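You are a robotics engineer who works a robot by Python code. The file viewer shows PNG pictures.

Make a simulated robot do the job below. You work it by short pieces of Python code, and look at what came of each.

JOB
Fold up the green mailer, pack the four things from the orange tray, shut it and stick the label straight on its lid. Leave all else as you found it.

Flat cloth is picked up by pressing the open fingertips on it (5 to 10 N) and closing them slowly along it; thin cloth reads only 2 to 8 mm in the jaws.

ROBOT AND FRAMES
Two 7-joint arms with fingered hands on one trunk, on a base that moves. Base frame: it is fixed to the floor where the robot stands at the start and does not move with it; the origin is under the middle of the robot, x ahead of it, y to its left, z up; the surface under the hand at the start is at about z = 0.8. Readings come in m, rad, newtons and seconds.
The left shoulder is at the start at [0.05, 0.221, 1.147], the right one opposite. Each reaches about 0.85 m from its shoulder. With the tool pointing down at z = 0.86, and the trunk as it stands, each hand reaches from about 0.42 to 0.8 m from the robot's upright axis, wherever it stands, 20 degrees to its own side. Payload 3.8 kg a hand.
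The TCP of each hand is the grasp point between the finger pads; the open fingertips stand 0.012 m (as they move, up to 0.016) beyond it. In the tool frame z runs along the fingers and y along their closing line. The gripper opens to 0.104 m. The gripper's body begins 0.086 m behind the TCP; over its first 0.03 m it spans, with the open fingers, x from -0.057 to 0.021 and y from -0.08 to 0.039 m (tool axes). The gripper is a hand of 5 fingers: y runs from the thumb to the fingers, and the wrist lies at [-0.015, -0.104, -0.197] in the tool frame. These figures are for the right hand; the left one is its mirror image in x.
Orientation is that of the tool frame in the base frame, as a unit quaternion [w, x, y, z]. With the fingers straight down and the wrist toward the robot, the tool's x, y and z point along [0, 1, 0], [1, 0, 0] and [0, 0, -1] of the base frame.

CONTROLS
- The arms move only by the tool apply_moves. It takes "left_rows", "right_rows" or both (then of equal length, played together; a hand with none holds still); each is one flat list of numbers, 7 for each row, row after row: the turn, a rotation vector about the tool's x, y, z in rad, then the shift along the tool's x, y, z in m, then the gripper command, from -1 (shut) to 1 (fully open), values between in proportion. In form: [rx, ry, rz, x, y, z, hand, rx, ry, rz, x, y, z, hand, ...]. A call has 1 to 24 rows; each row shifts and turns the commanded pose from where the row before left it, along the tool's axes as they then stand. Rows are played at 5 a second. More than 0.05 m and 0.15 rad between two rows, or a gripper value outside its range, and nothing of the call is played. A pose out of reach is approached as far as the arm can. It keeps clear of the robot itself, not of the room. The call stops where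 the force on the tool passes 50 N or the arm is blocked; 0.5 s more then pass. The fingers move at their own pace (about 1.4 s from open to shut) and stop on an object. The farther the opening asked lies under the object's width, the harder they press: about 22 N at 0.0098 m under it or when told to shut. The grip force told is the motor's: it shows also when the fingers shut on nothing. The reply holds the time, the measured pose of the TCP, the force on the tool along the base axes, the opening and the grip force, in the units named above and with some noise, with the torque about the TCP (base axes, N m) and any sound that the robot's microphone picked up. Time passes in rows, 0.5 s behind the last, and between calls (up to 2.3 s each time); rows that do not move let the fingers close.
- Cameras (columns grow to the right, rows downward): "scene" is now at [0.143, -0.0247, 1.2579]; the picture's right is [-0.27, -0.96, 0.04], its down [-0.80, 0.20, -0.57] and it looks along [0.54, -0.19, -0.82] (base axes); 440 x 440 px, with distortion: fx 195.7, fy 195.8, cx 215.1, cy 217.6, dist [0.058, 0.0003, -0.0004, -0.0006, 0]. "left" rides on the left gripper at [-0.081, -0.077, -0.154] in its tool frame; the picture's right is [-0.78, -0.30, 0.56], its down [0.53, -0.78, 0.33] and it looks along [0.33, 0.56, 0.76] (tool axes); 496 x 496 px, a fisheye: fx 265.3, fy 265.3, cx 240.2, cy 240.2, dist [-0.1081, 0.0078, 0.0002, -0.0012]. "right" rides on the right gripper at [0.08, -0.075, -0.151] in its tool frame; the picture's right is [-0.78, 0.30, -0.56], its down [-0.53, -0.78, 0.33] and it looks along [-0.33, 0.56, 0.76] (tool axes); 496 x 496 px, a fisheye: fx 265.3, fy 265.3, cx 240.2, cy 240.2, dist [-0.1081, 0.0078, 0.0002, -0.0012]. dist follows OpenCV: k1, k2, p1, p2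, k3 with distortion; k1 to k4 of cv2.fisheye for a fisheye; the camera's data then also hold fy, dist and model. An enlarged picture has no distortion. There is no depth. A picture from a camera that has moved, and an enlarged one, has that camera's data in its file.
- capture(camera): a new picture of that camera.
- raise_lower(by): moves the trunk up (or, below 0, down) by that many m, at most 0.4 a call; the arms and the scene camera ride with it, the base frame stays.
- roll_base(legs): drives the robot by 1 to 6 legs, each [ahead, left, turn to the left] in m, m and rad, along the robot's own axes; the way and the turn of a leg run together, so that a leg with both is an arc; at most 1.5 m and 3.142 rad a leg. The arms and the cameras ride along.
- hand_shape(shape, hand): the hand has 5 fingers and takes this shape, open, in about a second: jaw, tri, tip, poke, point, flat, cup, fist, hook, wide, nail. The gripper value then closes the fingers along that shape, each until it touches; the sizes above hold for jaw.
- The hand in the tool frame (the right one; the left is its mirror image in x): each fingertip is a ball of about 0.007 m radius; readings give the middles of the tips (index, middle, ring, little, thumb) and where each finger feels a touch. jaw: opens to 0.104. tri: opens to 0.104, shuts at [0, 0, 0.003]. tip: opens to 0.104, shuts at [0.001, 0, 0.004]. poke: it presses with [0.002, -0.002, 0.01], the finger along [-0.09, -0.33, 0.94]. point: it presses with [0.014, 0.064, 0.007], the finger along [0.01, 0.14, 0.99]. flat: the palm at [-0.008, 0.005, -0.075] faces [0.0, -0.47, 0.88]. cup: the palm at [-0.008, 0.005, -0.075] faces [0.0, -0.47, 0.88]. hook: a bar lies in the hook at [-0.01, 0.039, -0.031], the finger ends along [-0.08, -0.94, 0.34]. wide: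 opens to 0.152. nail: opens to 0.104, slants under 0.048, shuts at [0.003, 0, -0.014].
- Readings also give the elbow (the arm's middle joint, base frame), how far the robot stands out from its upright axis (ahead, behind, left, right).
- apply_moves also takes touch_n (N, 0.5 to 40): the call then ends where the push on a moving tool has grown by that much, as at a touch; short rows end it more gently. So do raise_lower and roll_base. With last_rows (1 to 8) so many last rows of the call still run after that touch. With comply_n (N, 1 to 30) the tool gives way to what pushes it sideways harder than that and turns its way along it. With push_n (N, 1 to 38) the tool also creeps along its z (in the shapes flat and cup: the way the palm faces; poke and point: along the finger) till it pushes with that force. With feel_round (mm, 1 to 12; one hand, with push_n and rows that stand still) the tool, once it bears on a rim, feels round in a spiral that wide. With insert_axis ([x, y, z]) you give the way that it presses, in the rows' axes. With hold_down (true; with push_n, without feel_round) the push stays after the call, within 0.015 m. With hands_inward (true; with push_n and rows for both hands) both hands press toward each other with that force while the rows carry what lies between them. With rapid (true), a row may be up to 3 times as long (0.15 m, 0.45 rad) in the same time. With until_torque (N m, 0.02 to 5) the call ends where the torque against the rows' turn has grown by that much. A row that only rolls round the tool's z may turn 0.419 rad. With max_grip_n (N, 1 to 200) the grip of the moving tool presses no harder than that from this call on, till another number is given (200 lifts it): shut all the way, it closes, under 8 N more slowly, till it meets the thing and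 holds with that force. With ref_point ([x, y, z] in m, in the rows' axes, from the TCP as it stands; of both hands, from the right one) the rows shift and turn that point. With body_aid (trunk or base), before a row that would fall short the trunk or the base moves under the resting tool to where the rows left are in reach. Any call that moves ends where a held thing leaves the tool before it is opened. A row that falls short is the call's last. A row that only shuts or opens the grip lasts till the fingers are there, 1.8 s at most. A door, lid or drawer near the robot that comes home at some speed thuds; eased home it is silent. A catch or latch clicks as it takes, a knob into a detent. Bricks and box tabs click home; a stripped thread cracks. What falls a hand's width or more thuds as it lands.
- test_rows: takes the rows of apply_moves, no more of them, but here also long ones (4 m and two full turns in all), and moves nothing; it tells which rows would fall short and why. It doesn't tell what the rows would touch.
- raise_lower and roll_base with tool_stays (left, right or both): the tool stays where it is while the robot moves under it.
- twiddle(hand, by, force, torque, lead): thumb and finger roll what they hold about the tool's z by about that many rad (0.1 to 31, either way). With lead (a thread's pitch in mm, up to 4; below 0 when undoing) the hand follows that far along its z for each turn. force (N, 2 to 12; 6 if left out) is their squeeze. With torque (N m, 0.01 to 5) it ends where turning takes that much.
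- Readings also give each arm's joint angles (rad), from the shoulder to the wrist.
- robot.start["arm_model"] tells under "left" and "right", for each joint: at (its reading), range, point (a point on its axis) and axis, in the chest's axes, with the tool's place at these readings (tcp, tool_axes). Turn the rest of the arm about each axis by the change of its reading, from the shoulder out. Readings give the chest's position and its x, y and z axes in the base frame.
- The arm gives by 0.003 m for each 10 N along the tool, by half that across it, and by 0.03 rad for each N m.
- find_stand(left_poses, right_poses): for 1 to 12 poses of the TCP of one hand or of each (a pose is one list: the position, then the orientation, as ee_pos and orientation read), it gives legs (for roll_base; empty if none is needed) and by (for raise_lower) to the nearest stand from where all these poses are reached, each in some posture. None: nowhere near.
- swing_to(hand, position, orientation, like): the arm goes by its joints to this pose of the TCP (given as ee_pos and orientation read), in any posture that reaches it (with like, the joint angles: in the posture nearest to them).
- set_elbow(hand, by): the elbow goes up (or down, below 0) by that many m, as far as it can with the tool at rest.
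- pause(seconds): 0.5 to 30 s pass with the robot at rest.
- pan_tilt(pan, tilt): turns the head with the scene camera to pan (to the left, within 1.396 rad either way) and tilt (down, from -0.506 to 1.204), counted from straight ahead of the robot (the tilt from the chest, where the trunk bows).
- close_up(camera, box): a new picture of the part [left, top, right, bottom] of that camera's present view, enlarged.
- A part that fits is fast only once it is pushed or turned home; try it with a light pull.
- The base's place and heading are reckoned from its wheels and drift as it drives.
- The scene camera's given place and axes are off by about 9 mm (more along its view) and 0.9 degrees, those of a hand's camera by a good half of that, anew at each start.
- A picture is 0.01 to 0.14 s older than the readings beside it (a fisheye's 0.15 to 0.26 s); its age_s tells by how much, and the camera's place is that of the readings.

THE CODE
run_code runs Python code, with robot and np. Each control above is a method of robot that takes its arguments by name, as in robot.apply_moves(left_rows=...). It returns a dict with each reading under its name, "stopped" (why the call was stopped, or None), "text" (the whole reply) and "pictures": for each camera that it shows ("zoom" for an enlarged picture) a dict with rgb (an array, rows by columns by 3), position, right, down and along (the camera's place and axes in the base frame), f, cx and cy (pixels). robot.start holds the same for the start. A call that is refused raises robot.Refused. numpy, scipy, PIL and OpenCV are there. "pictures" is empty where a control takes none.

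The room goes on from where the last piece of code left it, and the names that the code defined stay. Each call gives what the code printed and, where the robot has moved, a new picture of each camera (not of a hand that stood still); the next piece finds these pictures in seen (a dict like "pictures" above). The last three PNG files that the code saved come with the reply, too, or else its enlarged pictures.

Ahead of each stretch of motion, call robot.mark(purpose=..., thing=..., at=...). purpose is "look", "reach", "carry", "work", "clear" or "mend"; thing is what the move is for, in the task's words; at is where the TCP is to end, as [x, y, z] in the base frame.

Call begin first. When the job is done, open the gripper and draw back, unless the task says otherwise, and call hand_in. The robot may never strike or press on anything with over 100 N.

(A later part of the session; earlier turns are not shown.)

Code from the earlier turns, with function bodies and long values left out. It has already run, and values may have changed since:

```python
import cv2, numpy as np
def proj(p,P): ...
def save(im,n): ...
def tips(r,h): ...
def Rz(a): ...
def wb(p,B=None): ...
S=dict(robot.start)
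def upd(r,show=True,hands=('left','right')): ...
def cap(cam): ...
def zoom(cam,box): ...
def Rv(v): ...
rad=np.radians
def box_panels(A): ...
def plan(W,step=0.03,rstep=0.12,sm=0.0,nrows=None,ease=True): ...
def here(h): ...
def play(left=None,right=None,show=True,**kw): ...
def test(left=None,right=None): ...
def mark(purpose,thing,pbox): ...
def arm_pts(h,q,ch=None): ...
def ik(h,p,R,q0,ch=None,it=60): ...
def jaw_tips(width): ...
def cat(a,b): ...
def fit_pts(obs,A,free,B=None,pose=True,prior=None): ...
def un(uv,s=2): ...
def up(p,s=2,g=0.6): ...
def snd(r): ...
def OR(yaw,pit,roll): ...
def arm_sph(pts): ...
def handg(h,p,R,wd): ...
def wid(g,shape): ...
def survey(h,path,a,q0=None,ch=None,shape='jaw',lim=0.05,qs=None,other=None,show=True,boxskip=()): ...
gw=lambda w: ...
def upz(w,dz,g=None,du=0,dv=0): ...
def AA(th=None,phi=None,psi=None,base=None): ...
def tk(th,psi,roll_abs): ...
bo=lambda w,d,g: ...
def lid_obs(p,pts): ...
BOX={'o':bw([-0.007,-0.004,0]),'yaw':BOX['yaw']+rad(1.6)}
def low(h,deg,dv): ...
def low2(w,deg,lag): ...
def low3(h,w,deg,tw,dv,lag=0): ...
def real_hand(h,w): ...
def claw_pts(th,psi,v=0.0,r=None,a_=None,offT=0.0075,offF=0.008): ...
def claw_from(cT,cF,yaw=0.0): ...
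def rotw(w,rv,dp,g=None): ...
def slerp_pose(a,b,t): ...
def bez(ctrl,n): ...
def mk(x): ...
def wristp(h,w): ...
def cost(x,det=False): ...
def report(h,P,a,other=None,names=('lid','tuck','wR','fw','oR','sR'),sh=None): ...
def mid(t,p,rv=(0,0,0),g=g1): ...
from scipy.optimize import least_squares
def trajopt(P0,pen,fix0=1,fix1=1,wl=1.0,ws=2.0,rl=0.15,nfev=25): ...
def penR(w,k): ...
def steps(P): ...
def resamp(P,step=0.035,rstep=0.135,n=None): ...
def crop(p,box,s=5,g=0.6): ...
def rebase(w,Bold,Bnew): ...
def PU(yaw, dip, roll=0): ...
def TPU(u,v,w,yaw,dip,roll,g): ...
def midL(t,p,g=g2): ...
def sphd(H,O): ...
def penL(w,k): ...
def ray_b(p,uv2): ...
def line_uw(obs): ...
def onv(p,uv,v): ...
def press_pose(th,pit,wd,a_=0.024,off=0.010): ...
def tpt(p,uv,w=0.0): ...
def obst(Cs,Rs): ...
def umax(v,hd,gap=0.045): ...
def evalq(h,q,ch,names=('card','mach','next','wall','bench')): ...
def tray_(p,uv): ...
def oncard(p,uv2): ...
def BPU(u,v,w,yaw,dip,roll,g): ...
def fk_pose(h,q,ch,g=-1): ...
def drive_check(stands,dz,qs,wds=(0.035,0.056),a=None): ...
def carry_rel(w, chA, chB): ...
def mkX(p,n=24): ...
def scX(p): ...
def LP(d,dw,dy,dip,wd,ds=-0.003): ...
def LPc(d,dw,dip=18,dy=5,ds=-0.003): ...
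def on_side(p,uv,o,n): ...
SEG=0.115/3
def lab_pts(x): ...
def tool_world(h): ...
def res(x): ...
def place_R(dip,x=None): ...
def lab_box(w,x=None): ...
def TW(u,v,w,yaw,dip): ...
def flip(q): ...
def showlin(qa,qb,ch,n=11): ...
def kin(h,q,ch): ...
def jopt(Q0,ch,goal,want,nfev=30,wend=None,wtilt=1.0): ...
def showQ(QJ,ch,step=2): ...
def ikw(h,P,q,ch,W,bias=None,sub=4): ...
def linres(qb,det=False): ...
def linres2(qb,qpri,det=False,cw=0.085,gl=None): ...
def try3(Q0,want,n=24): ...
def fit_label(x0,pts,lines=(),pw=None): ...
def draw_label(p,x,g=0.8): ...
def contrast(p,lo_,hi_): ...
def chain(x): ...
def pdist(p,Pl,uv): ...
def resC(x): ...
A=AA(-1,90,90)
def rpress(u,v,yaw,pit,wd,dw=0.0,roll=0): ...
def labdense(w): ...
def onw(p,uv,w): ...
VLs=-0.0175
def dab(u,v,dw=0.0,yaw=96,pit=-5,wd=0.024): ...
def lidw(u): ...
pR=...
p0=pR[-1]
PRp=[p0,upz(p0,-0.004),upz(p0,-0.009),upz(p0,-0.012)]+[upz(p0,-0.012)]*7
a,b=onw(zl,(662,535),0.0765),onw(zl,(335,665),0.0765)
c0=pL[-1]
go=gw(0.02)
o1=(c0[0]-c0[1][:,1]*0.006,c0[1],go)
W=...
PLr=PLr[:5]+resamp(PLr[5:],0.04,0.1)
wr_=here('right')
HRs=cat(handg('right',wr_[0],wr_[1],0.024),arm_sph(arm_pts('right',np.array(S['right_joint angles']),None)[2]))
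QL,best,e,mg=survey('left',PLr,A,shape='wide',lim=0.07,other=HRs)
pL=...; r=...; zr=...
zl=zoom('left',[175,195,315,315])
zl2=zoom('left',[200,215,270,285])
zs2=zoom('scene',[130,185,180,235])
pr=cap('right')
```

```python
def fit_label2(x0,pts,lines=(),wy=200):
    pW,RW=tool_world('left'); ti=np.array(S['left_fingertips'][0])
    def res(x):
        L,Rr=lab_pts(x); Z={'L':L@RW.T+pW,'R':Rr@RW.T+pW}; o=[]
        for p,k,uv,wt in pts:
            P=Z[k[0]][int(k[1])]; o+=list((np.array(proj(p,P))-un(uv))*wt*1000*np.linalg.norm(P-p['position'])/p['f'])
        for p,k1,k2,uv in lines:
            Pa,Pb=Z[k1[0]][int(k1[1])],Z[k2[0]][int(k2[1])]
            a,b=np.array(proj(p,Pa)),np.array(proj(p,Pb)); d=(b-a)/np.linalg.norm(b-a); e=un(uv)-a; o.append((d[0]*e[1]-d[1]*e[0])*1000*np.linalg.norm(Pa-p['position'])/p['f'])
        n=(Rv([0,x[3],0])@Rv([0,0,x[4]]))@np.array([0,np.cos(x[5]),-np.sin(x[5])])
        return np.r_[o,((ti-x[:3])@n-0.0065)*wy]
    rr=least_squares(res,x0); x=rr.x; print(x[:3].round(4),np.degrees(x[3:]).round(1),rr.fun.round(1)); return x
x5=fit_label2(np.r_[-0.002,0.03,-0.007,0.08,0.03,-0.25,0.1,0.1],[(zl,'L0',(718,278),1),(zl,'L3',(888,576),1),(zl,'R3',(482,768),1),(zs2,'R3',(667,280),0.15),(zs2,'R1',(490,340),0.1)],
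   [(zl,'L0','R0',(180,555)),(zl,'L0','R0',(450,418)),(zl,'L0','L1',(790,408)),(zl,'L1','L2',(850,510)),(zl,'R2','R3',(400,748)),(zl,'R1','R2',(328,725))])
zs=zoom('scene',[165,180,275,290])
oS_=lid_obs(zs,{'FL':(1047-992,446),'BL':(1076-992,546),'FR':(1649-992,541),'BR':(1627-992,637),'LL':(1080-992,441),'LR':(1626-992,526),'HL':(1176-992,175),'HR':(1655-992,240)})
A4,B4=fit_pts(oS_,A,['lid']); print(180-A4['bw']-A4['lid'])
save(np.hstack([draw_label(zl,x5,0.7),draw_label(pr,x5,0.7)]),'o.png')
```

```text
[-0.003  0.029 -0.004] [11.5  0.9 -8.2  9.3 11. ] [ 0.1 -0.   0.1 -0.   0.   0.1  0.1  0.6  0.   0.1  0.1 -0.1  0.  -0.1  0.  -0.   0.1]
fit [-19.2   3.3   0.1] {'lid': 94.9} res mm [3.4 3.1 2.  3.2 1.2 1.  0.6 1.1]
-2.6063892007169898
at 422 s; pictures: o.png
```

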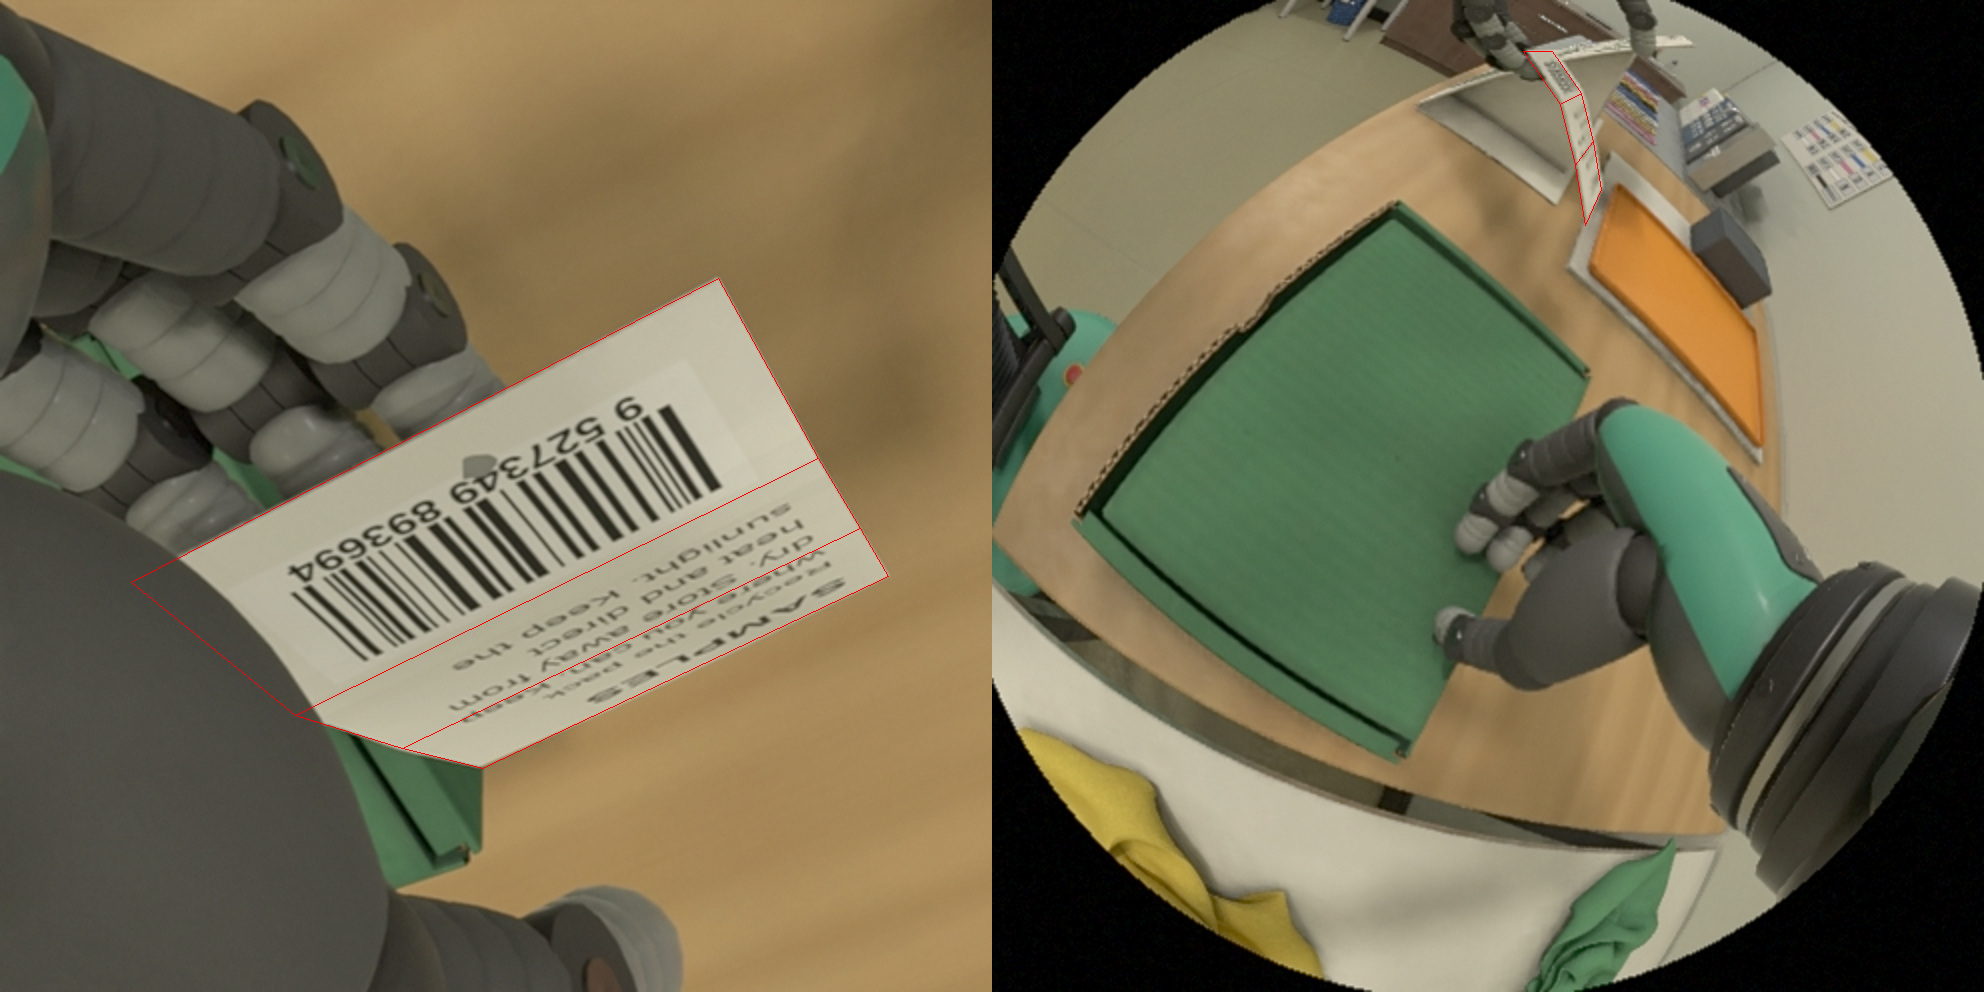

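```python
Bn={'o':B4['o']+Rz(BOX['yaw'])@np.array([0.002,-0.0005,0]),'yaw':B4['yaw']-rad(0.15)}
BOX['o']=Bn['o']; BOX['yaw']=Bn['yaw']
xl=x5.copy(); RP,a_=place_R(30); print(a_)
def hinge1(x=None):
    L,Rr=lab_pts(xl if x is None else x); return 0.5*(L[1]+Rr[1])
L,Rr=lab_box((np.zeros(3),RP,-1)); C_=0.5*(L+Rr); angs=np.degrees(np.arctan2(-np.diff(C_[:,2]),np.diff(C_[:,0]))); print(angs)
UF=0.061; VL=-0.0185; gO=pL[-1][2]
def lay(phi,alpha,du=0,dw=0,uf=None):
    R=Rv([0,rad(alpha-angs[0]),0])@RP; uf=uf or UF
    h1=np.array([uf-0.0765*np.cos(rad(phi))+du,VL,lidw(uf-0.0765*np.cos(rad(phi))*(phi<3))+0.001+0.0765*np.sin(rad(phi))+dw])
    return (h1-R@hinge1(),R,gO)
def pokeH(p,R):
    H=handg('right',p,R,0.0); Ht=(H[0]-p)@R; m=~((H[2]!='index')&(Ht[:,2]>-0.022)); return H[0][m],H[1][m],H[2][m]
def poke(u,v,dw=0.0,yaw=96,pit=25,roll=0):
    R=OR(yaw,pit,roll); c=np.array([0.0026,0.0003,0.0034])
    return (np.array([u,v,lidw(u)+0.002+0.007+dw])-R@c,R,1.0)
pn=box_panels(AA(-0.3,90,90))
for al in (45,55,65,75):
    w=lay(0,al); H=handg('left',w[0],w[1],0.0516); d=H[0][:,2]-H[1]-0.0745; m=H[0][:,0]>-0.085; i=np.argmin(np.where(m,d,9))
    o=[]
    for pit,vv in ((20,VL),(30,VL),(40,VL),(30,VL-0.025)):
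        pk_=poke(0.047,vv,pit=pit); HP=pokeH(*pk_[:2]); D=(np.linalg.norm(H[0][:,None]-HP[0][None],axis=-1)-H[1][:,None]-HP[1][None]); a,b=np.unravel_index(D.argmin(),D.shape); o.append('p%d %s-%s %.0f'%(pit,H[2][a],HP[2][b],D.min()*1e3))
    q,e=ik('left',w[0],w[1],np.array([1.4,0.33,-1.72,1.76,-2.23,1.35,1.47]),None)
    print(al,w[0].round(3),'low',H[2][i],round(float(d[i]),4),o,q.round(2),round(e,4))
```

```text
[13.36   5.888]
[22.331 39.845 41.527]
45 [-0.016 -0.02   0.115] low middle 0.0062 ['p20 thumb-index 12', 'p30 thumb-index 14', 'p40 thumb-index 14', 'p30 thumb-index 16'] [ 1.44  0.13 -1.63  1.35 -1.8   1.59  1.19] 0.0002
55 [-0.009 -0.02   0.115] low ring 0.0099 ['p20 thumb-index -1', 'p30 thumb-index -0', 'p40 thumb-index 4', 'p30 thumb-index 7'] [ 1.45  0.02 -1.62  1.09 -1.66  1.68  1.02] 0.0001
65 [-0.002 -0.02   0.113] low middle 0.0127 ['p20 thumb-index -10', 'p30 thumb-index -13', 'p40 thumb-index -10', 'p30 thumb-index -1'] [ 1.44 -0.17 -1.62  0.69 -1.57  1.8   0.8 ] 0.0
75 [ 0.004 -0.02   0.11 ] low middle 0.0147 ['p20 thumb-index -21', 'p30 thumb-index -17', 'p40 thumb-index -15', 'p30 thumb-middle -7'] [ 1.43 -0.4  -1.66  0.09 -1.53  1.92  0.47] 0.0272
at 422 s; pictures: none, as the robot has not moved
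```

```python
import inspect
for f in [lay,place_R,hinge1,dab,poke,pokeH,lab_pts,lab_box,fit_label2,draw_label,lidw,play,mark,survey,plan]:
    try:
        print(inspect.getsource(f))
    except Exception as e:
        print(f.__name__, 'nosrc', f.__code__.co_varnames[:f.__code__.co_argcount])
print(xl, UF, VL)
r=robot.capture(camera='scene'); 
from PIL import Image
Image.fromarray(r['pictures']['scene']['rgb']).resize((880,880),Image.LANCZOS).save('s.png')
r=robot.capture(camera='left'); 
Image.fromarray(r['pictures']['left']['rgb']).resize((992,992),Image.LANCZOS).save('l.png')
r=robot.capture(camera='right'); 
Image.fromarray(r['pictures']['right']['rgb']).resize((992,992),Image.LANCZOS).save('r.png')
```

```text
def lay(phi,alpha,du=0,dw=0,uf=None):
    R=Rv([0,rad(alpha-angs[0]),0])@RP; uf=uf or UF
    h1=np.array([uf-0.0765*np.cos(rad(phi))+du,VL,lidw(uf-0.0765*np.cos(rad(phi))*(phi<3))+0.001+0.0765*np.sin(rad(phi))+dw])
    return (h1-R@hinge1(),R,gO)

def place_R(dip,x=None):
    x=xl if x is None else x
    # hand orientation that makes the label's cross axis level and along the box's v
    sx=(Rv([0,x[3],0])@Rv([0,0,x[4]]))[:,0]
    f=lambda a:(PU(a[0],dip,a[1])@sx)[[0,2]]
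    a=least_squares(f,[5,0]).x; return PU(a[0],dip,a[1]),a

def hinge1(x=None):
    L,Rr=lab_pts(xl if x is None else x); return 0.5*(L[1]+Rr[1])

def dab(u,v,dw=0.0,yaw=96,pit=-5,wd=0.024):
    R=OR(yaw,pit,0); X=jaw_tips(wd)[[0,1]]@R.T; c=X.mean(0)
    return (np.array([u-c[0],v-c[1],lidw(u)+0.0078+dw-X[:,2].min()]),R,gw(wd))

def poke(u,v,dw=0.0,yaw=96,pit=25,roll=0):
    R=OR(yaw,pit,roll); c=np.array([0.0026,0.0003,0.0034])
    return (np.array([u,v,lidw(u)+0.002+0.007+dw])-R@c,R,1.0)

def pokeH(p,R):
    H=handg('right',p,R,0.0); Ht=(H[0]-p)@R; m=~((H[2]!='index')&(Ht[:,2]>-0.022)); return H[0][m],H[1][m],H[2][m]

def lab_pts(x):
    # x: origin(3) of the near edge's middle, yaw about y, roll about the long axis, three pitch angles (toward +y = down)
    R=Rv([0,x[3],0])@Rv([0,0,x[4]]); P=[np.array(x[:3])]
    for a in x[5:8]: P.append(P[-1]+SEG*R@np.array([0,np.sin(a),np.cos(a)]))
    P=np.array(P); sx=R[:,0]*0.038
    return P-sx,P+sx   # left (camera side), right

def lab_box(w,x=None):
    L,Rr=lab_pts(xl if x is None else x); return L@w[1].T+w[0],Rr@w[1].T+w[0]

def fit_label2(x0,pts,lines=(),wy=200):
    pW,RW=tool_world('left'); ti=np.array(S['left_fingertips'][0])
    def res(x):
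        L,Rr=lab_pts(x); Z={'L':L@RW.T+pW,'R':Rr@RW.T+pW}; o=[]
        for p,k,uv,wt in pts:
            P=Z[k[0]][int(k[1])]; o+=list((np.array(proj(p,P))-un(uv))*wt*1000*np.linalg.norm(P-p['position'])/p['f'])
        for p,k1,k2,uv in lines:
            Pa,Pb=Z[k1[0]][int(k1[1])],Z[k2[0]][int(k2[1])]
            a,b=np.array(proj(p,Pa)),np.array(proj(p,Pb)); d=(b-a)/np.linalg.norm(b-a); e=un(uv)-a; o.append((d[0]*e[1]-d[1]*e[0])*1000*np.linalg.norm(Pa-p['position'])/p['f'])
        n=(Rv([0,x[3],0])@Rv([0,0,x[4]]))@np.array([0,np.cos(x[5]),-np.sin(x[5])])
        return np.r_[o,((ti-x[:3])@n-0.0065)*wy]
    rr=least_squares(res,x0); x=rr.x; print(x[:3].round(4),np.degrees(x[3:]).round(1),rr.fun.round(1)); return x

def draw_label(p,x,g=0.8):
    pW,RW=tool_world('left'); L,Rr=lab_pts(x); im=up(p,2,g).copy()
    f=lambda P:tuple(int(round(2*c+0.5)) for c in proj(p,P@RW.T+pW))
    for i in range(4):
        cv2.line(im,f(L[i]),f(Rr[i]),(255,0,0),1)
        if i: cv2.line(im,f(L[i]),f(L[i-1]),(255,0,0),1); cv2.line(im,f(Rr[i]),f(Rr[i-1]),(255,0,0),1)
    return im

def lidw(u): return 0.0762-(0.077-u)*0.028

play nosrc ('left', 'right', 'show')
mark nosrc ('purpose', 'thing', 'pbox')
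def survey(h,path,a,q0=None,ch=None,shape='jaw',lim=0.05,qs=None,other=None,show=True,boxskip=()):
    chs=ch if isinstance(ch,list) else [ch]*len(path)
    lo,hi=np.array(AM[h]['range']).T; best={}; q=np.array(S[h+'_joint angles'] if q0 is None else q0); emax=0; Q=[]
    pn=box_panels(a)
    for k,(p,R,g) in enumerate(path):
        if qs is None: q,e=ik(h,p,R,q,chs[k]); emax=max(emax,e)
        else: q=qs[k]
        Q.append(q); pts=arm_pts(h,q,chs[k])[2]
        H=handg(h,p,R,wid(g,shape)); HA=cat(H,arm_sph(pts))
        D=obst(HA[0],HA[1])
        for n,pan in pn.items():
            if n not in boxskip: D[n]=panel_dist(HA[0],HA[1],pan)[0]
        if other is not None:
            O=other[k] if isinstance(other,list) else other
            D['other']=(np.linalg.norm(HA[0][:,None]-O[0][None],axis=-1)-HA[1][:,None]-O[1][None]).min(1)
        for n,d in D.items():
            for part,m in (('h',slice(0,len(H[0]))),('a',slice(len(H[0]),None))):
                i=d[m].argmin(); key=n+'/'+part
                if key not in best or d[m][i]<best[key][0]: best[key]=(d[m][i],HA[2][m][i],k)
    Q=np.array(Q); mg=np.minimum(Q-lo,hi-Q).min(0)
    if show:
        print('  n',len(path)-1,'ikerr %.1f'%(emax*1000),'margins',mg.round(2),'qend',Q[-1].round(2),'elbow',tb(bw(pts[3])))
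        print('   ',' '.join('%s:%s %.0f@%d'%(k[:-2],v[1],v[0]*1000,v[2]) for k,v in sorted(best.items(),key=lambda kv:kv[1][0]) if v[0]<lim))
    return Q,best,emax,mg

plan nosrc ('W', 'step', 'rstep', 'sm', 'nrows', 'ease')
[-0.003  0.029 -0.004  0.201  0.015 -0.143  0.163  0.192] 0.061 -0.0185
at 422 s; pictures: s.png, l.png, r.png
```

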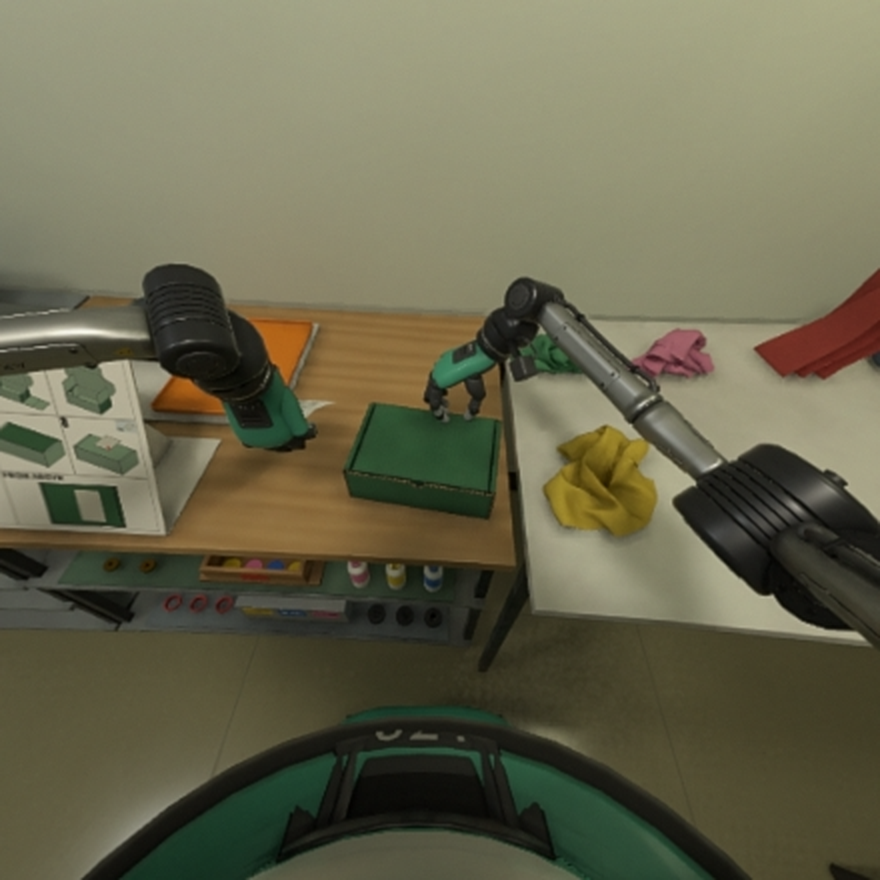

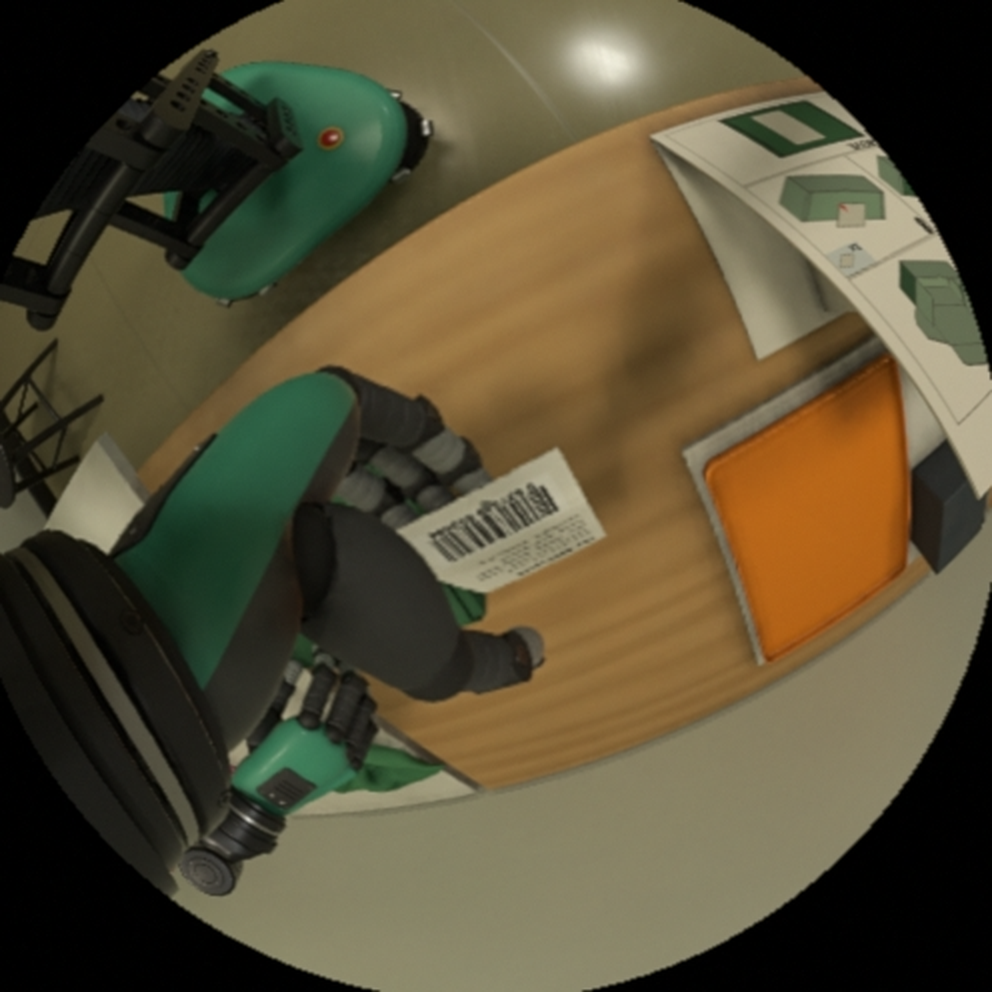

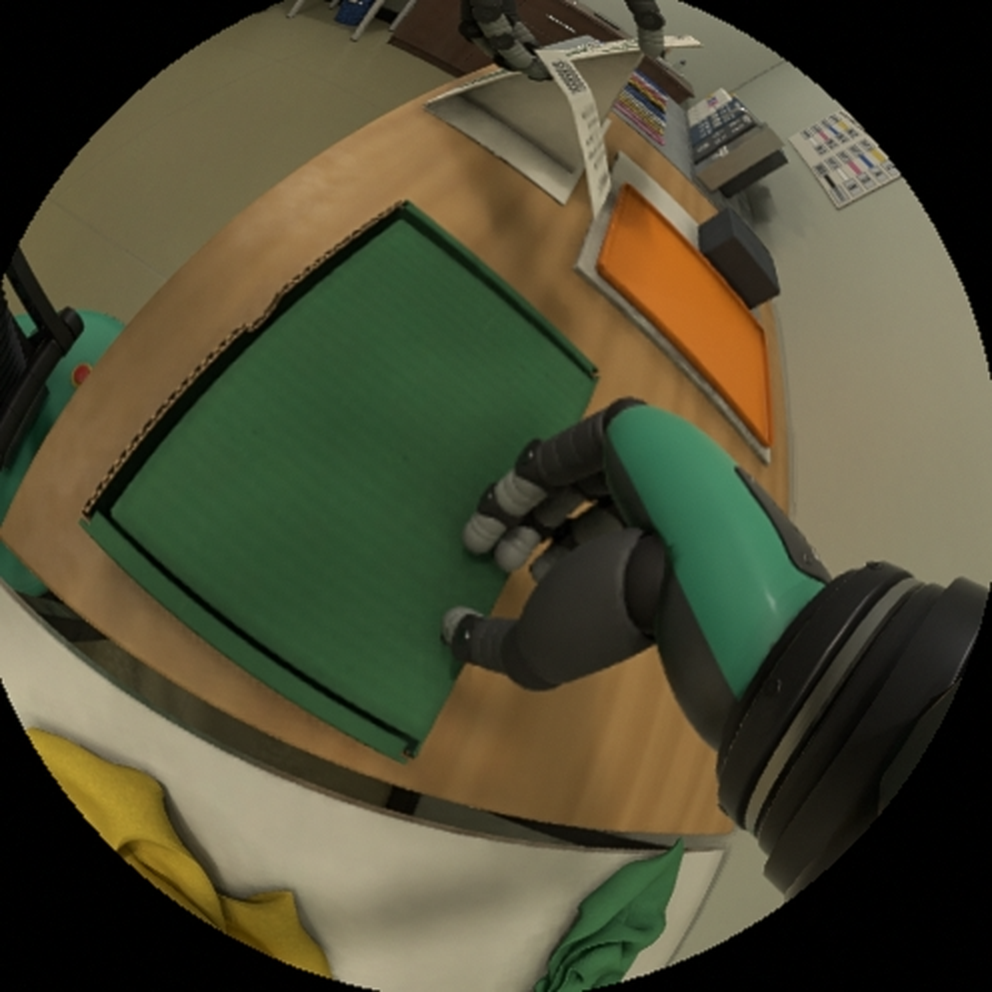

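```python
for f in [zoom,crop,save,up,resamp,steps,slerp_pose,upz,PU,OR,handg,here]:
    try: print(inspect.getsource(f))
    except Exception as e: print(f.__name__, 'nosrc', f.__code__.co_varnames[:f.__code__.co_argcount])
z1=robot.close_up(camera='scene',box=[0,190,90,280])['pictures']['zoom']
z2=robot.close_up(camera='left',box=[175,195,315,315])['pictures']['zoom']
z3=robot.close_up(camera='right',box=[220,0,350,130])['pictures']['zoom']
Image.fromarray(z1['rgb']).resize((900,900),Image.LANCZOS).save('a.png')
Image.fromarray(z2['rgb']).resize((z2['rgb'].shape[1]*2,z2['rgb'].shape[0]*2),Image.LANCZOS).save('b.png')
Image.fromarray(z3['rgb']).resize((900,900),Image.LANCZOS).save('c.png')
print(z2['rgb'].shape)
print({k:v for k,v in S.items() if 'touch' in k or 'force' in k})
```

```text
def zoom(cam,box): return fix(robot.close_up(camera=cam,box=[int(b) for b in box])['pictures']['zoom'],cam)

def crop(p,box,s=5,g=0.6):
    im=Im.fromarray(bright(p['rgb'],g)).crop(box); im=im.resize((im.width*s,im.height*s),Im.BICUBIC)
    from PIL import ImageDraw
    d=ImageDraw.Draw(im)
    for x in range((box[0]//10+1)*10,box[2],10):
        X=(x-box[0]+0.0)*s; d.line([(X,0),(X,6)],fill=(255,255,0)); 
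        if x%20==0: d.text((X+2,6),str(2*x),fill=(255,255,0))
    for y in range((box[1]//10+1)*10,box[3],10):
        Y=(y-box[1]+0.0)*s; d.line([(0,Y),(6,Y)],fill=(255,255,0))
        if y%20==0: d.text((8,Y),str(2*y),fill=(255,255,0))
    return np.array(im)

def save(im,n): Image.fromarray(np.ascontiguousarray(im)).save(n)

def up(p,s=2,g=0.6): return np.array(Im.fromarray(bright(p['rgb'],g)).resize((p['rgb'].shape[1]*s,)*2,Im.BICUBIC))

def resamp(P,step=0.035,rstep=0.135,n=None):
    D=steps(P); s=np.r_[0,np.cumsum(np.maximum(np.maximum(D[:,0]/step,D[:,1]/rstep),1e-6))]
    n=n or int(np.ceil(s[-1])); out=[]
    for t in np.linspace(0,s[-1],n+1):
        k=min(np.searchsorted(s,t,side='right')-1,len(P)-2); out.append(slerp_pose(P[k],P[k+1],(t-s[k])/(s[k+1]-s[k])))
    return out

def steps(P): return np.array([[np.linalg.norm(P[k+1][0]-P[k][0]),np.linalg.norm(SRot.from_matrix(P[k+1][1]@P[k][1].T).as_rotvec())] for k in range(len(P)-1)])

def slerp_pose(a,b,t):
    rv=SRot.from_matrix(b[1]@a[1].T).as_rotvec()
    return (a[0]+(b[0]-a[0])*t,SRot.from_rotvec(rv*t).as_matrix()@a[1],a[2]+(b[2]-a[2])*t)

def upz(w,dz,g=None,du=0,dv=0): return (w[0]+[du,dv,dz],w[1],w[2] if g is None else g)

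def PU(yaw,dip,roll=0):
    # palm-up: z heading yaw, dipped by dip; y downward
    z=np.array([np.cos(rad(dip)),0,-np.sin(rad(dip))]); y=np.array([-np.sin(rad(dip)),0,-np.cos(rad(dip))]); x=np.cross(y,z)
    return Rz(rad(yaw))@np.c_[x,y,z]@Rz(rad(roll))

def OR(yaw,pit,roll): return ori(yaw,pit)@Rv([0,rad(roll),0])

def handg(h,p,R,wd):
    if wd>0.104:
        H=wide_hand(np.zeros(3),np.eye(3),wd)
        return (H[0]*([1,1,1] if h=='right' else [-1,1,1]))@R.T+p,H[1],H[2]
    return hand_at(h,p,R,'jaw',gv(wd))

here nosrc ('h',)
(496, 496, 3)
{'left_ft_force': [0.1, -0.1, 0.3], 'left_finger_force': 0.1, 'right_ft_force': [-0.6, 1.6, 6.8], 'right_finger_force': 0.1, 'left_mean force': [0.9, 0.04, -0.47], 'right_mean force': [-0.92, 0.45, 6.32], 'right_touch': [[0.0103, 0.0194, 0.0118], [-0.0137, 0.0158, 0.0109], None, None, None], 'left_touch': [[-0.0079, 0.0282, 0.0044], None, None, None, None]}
at 422 s; pictures: a.png, b.png, c.png
```

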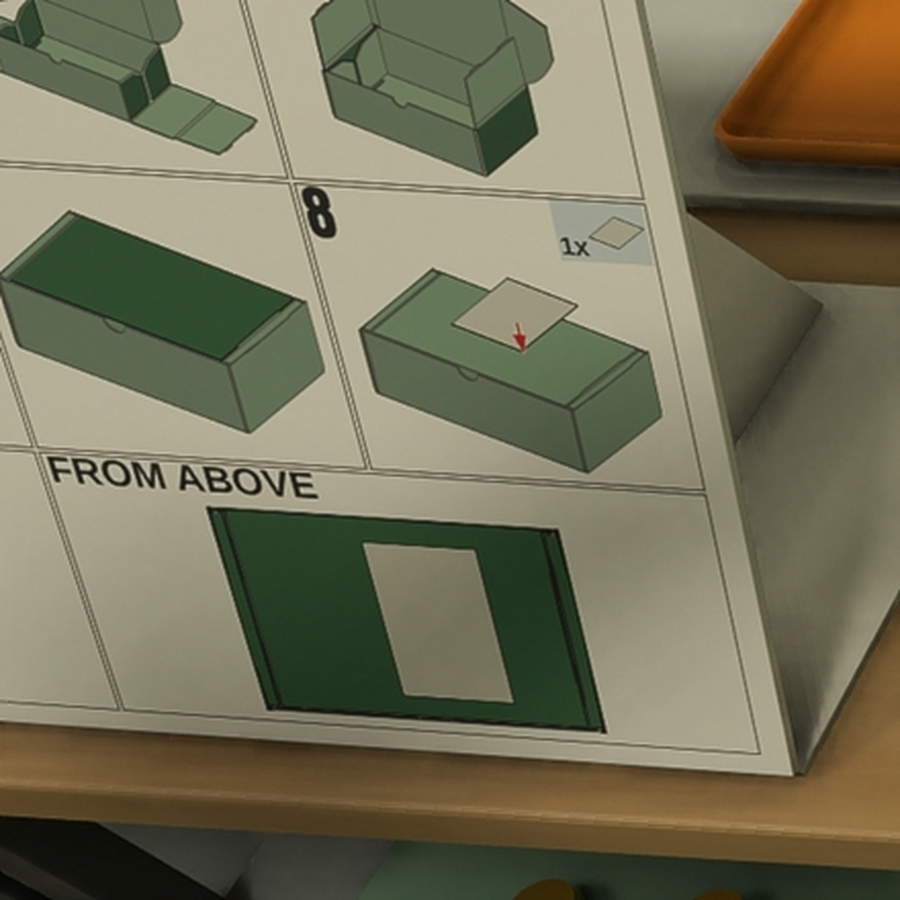

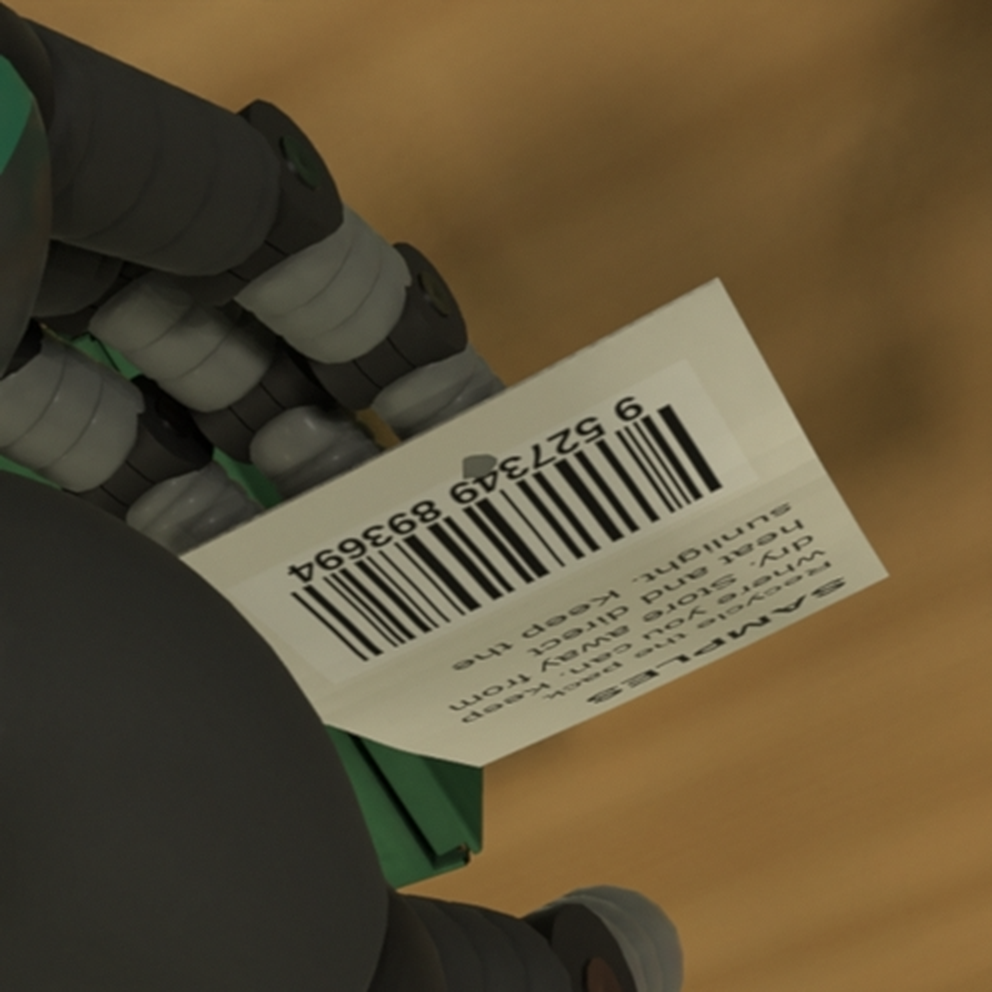

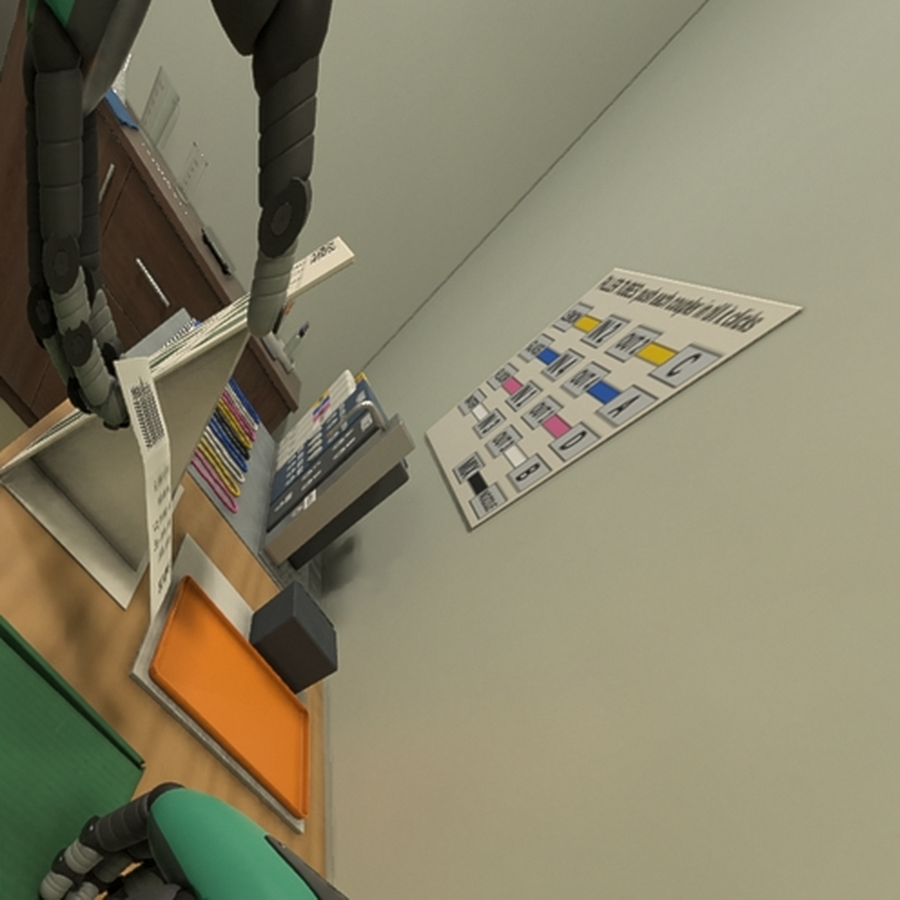

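```python
zl=zoom('left',[175,195,315,315]); save(draw_label(zl,xl),'a.png')
zr=zoom('right',[220,0,350,130]); save(draw_label(zr,xl),'b.png')
print(here('left')[0],here('right')[0], gO, wid(gO,'wide'), angs, SEG)
RP2,aa=place_R(30); print(aa, np.abs(RP2-RP).max())
for a in [(41,22),(30,28),(20,34),(10,40),(0,45)]:
    w=lay(*a); print(a,w[0].round(4))
print(S['left_joint angles'],S['right_joint angles'])
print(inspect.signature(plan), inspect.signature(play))
```

```text
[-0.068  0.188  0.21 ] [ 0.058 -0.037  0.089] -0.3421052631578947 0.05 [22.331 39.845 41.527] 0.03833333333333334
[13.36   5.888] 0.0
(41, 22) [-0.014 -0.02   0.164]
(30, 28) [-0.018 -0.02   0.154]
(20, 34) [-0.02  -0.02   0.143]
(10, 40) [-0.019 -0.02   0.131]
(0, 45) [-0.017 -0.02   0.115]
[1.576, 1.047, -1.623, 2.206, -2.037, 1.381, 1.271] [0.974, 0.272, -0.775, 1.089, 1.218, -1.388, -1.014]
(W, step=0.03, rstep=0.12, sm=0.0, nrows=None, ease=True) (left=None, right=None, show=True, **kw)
at 422 s; pictures: a.png, b.png
```

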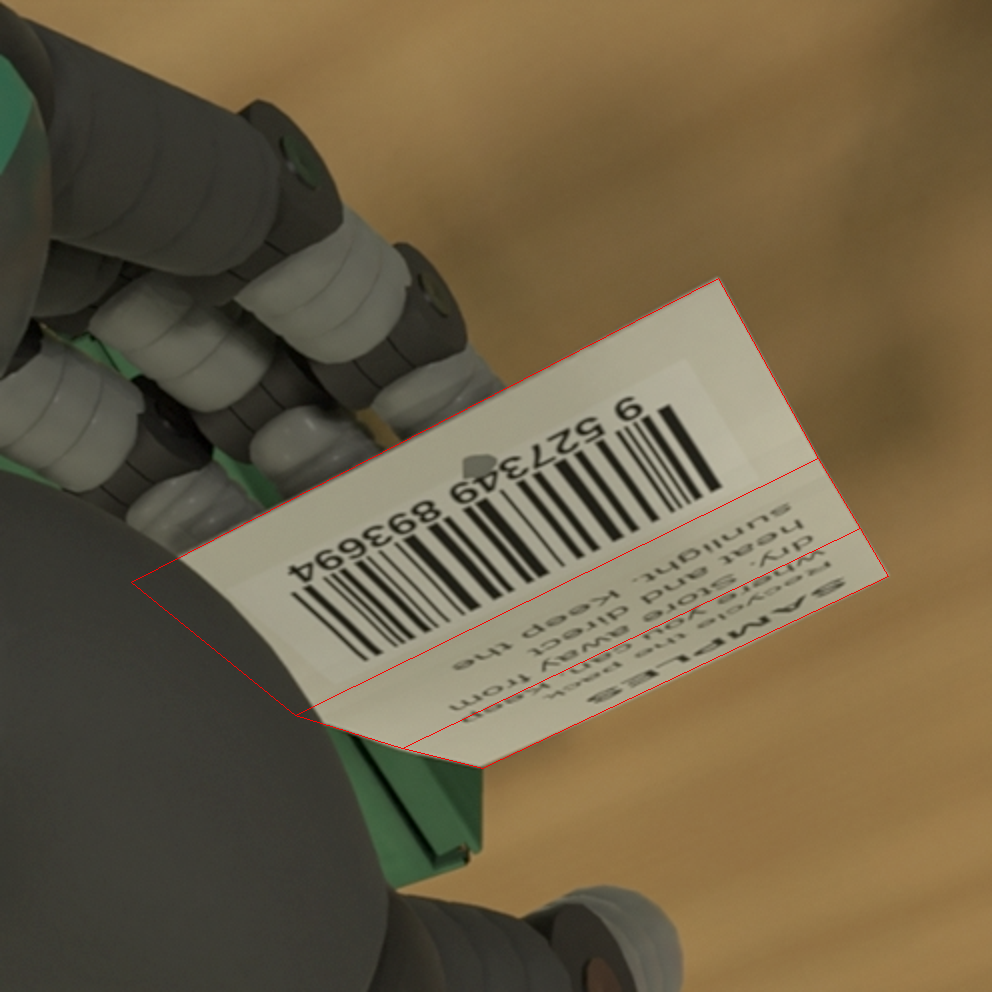

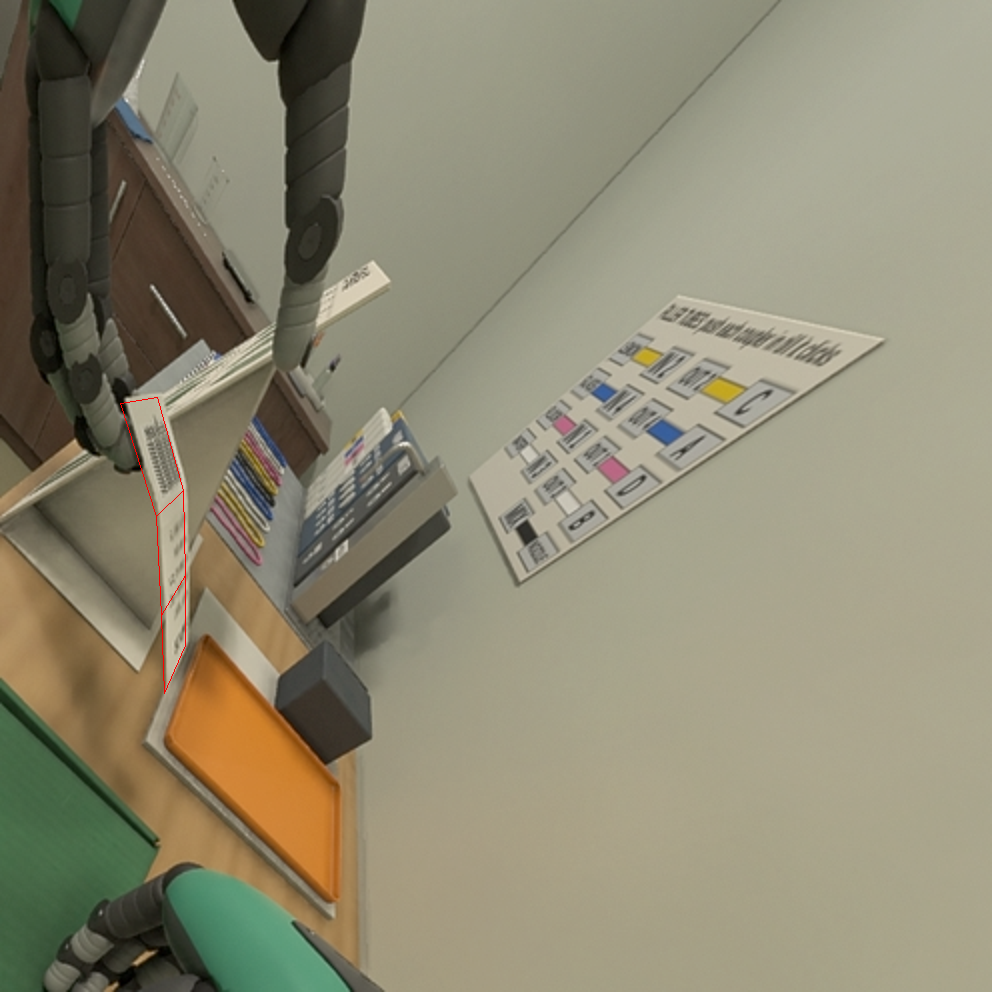

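```python
hl=here('left'); hr=here('right')
hl=(hl[0],hl[1],gO); hr=(hr[0],hr[1],gw(0.024))
HOV=lay(41,22.3,dw=0.018)
WL=[hl,(np.array([-0.035,0.06,0.205]),slerp_pose(hl,HOV,0.7)[1],gO),HOV]
wt=poke(0.047,VL-0.085,0.045); wt=(wt[0],wt[1],hr[2])
WR=[hr,upz(hr,0.022,dv=-0.006),wt]
pl=plan(WL,step=0.035,sm=0.3); n=len(pl)-1
pr=plan(WR,sm=0.3,nrows=n-3); pr=pr+[pr[-1]]*3
print(len(pl),len(pr),steps(pl).max(0),steps(pr).max(0))
QR=survey('right',pr,A,shape='wide')[0]
oth=[cat(handg('right',p,R,wid(g,'wide')),arm_sph(arm_pts('right',q,None)[2])) for (p,R,g),q in zip(pr,QR)]
QL=survey('left',pl,A,shape='wide',other=oth)[0]
for k,(w,o) in enumerate(zip(pl,oth)):
    L,Rr=lab_box(w); P=np.r_[L,Rr]; print(k,w[0].round(3),'label low %.3f'%P[:,2].min(),'to right %.3f'%(np.linalg.norm(P[:,None]-o[0][None],axis=-1)-o[1]).min())
print(test(left=pl,right=pr)['text'][:400])
RO=resamp([HOV]+[lay(*a) for a in [(41,22.3),(30,28),(20,34),(10,40),(0,45)]],step=0.006,rstep=0.05)
QL2=survey('left',RO,A,q0=QL[-1],shape='wide')[0]
LH=cat(handg('left',RO[-1][0],RO[-1][1],0.05),arm_sph(arm_pts('left',QL2[-1],None)[2]))
for u in (0.042,0.012,0.004):
  for dv in (0.025,0,-0.025):
    w=poke(u,VL+dv); H=pokeH(w[0],w[1]); d=np.linalg.norm(H[0][:,None]-LH[0][None],axis=-1)-H[1][:,None]-LH[1][None]; i,j=np.unravel_index(d.argmin(),d.shape)
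    w=poke(u,VL+dv,0.012); H2=pokeH(w[0],w[1]); d2=np.linalg.norm(H2[0][:,None]-LH[0][None],axis=-1)-H2[1][:,None]-LH[1][None]
    print(u,dv,'%.1f %.1f'%(d.min()*1000,d2.min()*1000),H[2][i],LH[2][j])
print(jaw_tips(0.05)*[-1,1,1]@RO[-1][1].T+RO[-1][0])
```

```text
9 9 [0.031 0.017] [0.023 0.137]
  n 8 ikerr 0.0 margins [1.88 0.67 1.79 1.06 1.2  0.6  1.7 ] qend [ 0.73  0.47 -0.42  1.22  1.66 -1.41 -1.31] elbow [-0.212 -0.463  0.241]
    lid:index -3@0 bw:ring 2@0 sR:thumb 33@3 iR:thumb 34@3 wR:thumb 35@3 oR:thumb 38@4 ebR:thumb 41@3
  n 8 ikerr 0.0 margins [1.39 0.66 0.91 0.31 0.78 0.48 1.51] qend [ 1.54  0.26 -1.66  1.74 -2.08  1.53  1.5 ] elbow [-0.174  0.155  0.404]
    
0 [-0.068  0.188  0.21 ] label low 0.121 to right 0.135
1 [-0.065  0.173  0.209] label low 0.121 to right 0.128
2 [-0.057  0.143  0.208] label low 0.120 to right 0.120
3 [-0.049  0.113  0.207] label low 0.119 to right 0.113
4 [-0.041  0.083  0.205] label low 0.117 to right 0.105
5 [-0.033  0.053  0.201] label low 0.113 to right 0.087
6 [-0.025  0.023  0.194] label low 0.107 to right 0.063
7 [-0.017 -0.006  0.186] label low 0.099 to right 0.039
8 [-0.013 -0.02   0.182] label low 0.095 to right 0.026
TEST 8 rows: every row is in reach
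left fingertips at the last pose, as now bent (base frame): [[0.417, -0.254, 0.954], [0.412, -0.27, 0.951], [0.404, -0.284, 0.951], [0.389, -0.295, 0.954], [0.444, -0.273, 1.009]]
right fingertips at the last pose, as now bent (base frame): [[0.447, -0.353, 0.933], [0.463, -0.358, 0.934], [0.479, -0.365, 0.938], [0.491, -0.373, 0.949], [0.44, -0.388, 0.919]]
every row is in reach
left fingertips at the last pose, as now bent (base frame): [[0.417, -0.254, 0.954], [0.412, -0.27, 0.951], [0.404, -0.284, 0.951], [0.389, -0.295, 0.954], [0.444, -0.273, 1.009]]
right fingertips at the last pose, as now bent (base frame): [[0.447, -0.353, 0.933], [0.463, -0.358, 0.934], [0.479, -0.365, 0.938], [0.491, -0.373, 0.949], [0.44, -0.388, 0.919]]
  n 12 ikerr 0.0 margins [1.43 0.53 0.88 0.77 0.75 0.42 1.5 ] qend [ 1.44  0.13 -1.63  1.35 -1.8   1.59  1.19] elbow [-0.17   0.116  0.375]
    lid:middle 7@12 tuck:middle 10@12 fw:middle 14@12 wR:little 41@12 iR:little 42@12 sR:little 42@12 oR:little 48@12 efR:little 48@12
0.042 0.025 9.8 16.0 palm thumb
0.042 0 8.0 7.7 index thumb
0.042 -0.025 10.9 10.1 index thumb
0.012 0.025 -15.1 -8.6 palm thumb
0.012 0 -14.6 -17.0 index thumb
0.012 -0.025 -3.7 -6.4 middle thumb
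0.004 0.025 -19.6 -14.7 palm thumb
0.004 0 -12.5 -16.2 middle thumb
0.004 -0.025 -10.0 -12.0 middle thumb
[[-0.041 -0.014  0.094]
 [-0.038 -0.03   0.091]
 [-0.039 -0.047  0.092]
 [-0.046 -0.065  0.102]
 [ 0.011 -0.019  0.133]]
at 422 s; pictures: scene
```

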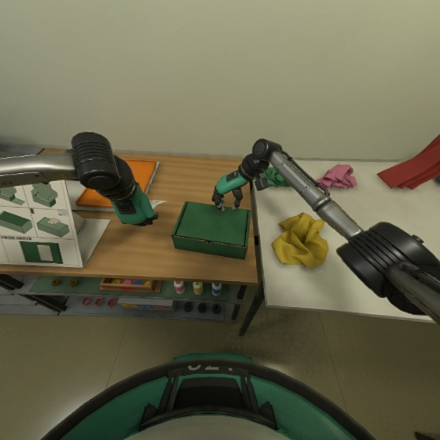

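```python
mark('mend','label',HOV[0])
r=play(left=pl,right=pr)
r=robot.hand_shape(shape='poke',hand='right'); upd(r); print(r['text'][:600])
print(here('left')[0]-HOV[0], here('right')[0]-wt[0])
print(tips(S,'right'))
zl=zoom('left',[150,170,330,350]); save(draw_label(zl,xl),'a.png')
zs=zoom('scene',[165,180,275,290]); save(draw_label(zs,xl),'b.png')
```

```text
t 424.2 stopped: None
  left box [-0.013 -0.021  0.18 ] F [ 0.224 -0.447 -0.4  ] w 0.0499 gf 0.0 q [1.559, 0.26, -1.676, 1.742, -2.066, 1.522, 1.506]
  right box [ 0.051 -0.106  0.129] F [-1.074  0.581 -0.6  ] w 0.0229 gf 0.1 q [0.73, 0.464, -0.417, 1.22, 1.649, -1.419, -1.3]
  | left_touch: [[-0.0066, 0.0273, 0.0041], -, -, -, -]
  | left joints allow a turn about the tool's z of: [2.967, -1.396]
  | right joints allow a turn about the tool's z of: [2.793, -1.745]
  err left [ 0.401 -0.824 -2.343] mm 0.1 deg
  err right [ 1.047 -1.533 -2.815] mm 0.7 deg
t 425.9 stopped: None
  left box [-0.013 -0.021  0.18 ] F [-0.134 -0.179 -0.6  ] w 0.0499 gf 0.0 q [1.559, 0.262, -1.676, 1.744, -2.068, 1.52, 1.504]
  right box [ 0.051 -0.107  0.129] F [ 0.448 -0.894 -0.3  ] w 0.0001 gf 0.1 q [0.73, 0.464, -0.417, 1.22, 1.649, -1.419, -1.3]
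  | left_touch: [[-0.0069, 0.0276, 0.0037], -, -, -, -]
time_s: 425.9
left_ee_pos: [0.4271, -0.2654, 0.98]
left_orientation: [0.329, -0.502, 0.706, -0.375]
left_ft_force: [-0.2, -0.1, -0.6]
left_torque: [0.01, 0.0, 0.06]
left_gripper_width: 0.0499
left_finger_force: 0.0
left_shape: wide
left_fingertips: [[-0.0064, 0.033, 0.0051], [0.0114, 0.0318, 0.004], [0.0259, 0.0332, -0.0002], [0.0412, 0.0346, -0.012], [-0.0005, -0.0332, 0.0029]]
left_touch: [[-0.0069, 0.0276, 0.0037], -, -, -, -]
left_joint angles: [1.559, 0.262, -1.676, 1.744, -2.068, 1.52, 1.504]
left_elbow: [0.3436, 0.0627, 1.2049]
right_ee_pos: [0.4459, -0.3707, 0.9294]
right_orientation: 
[ 0.    -0.001 -0.002] [ 0.001 -0.002 -0.003]
[[ 0.448 -0.363  0.928]
 [ 0.448 -0.394  0.967]
 [ 0.459 -0.405  0.974]
 [ 0.471 -0.413  0.976]
 [ 0.431 -0.381  0.964]]
at 426 s; pictures: scene, right, left, a.png, b.png
```

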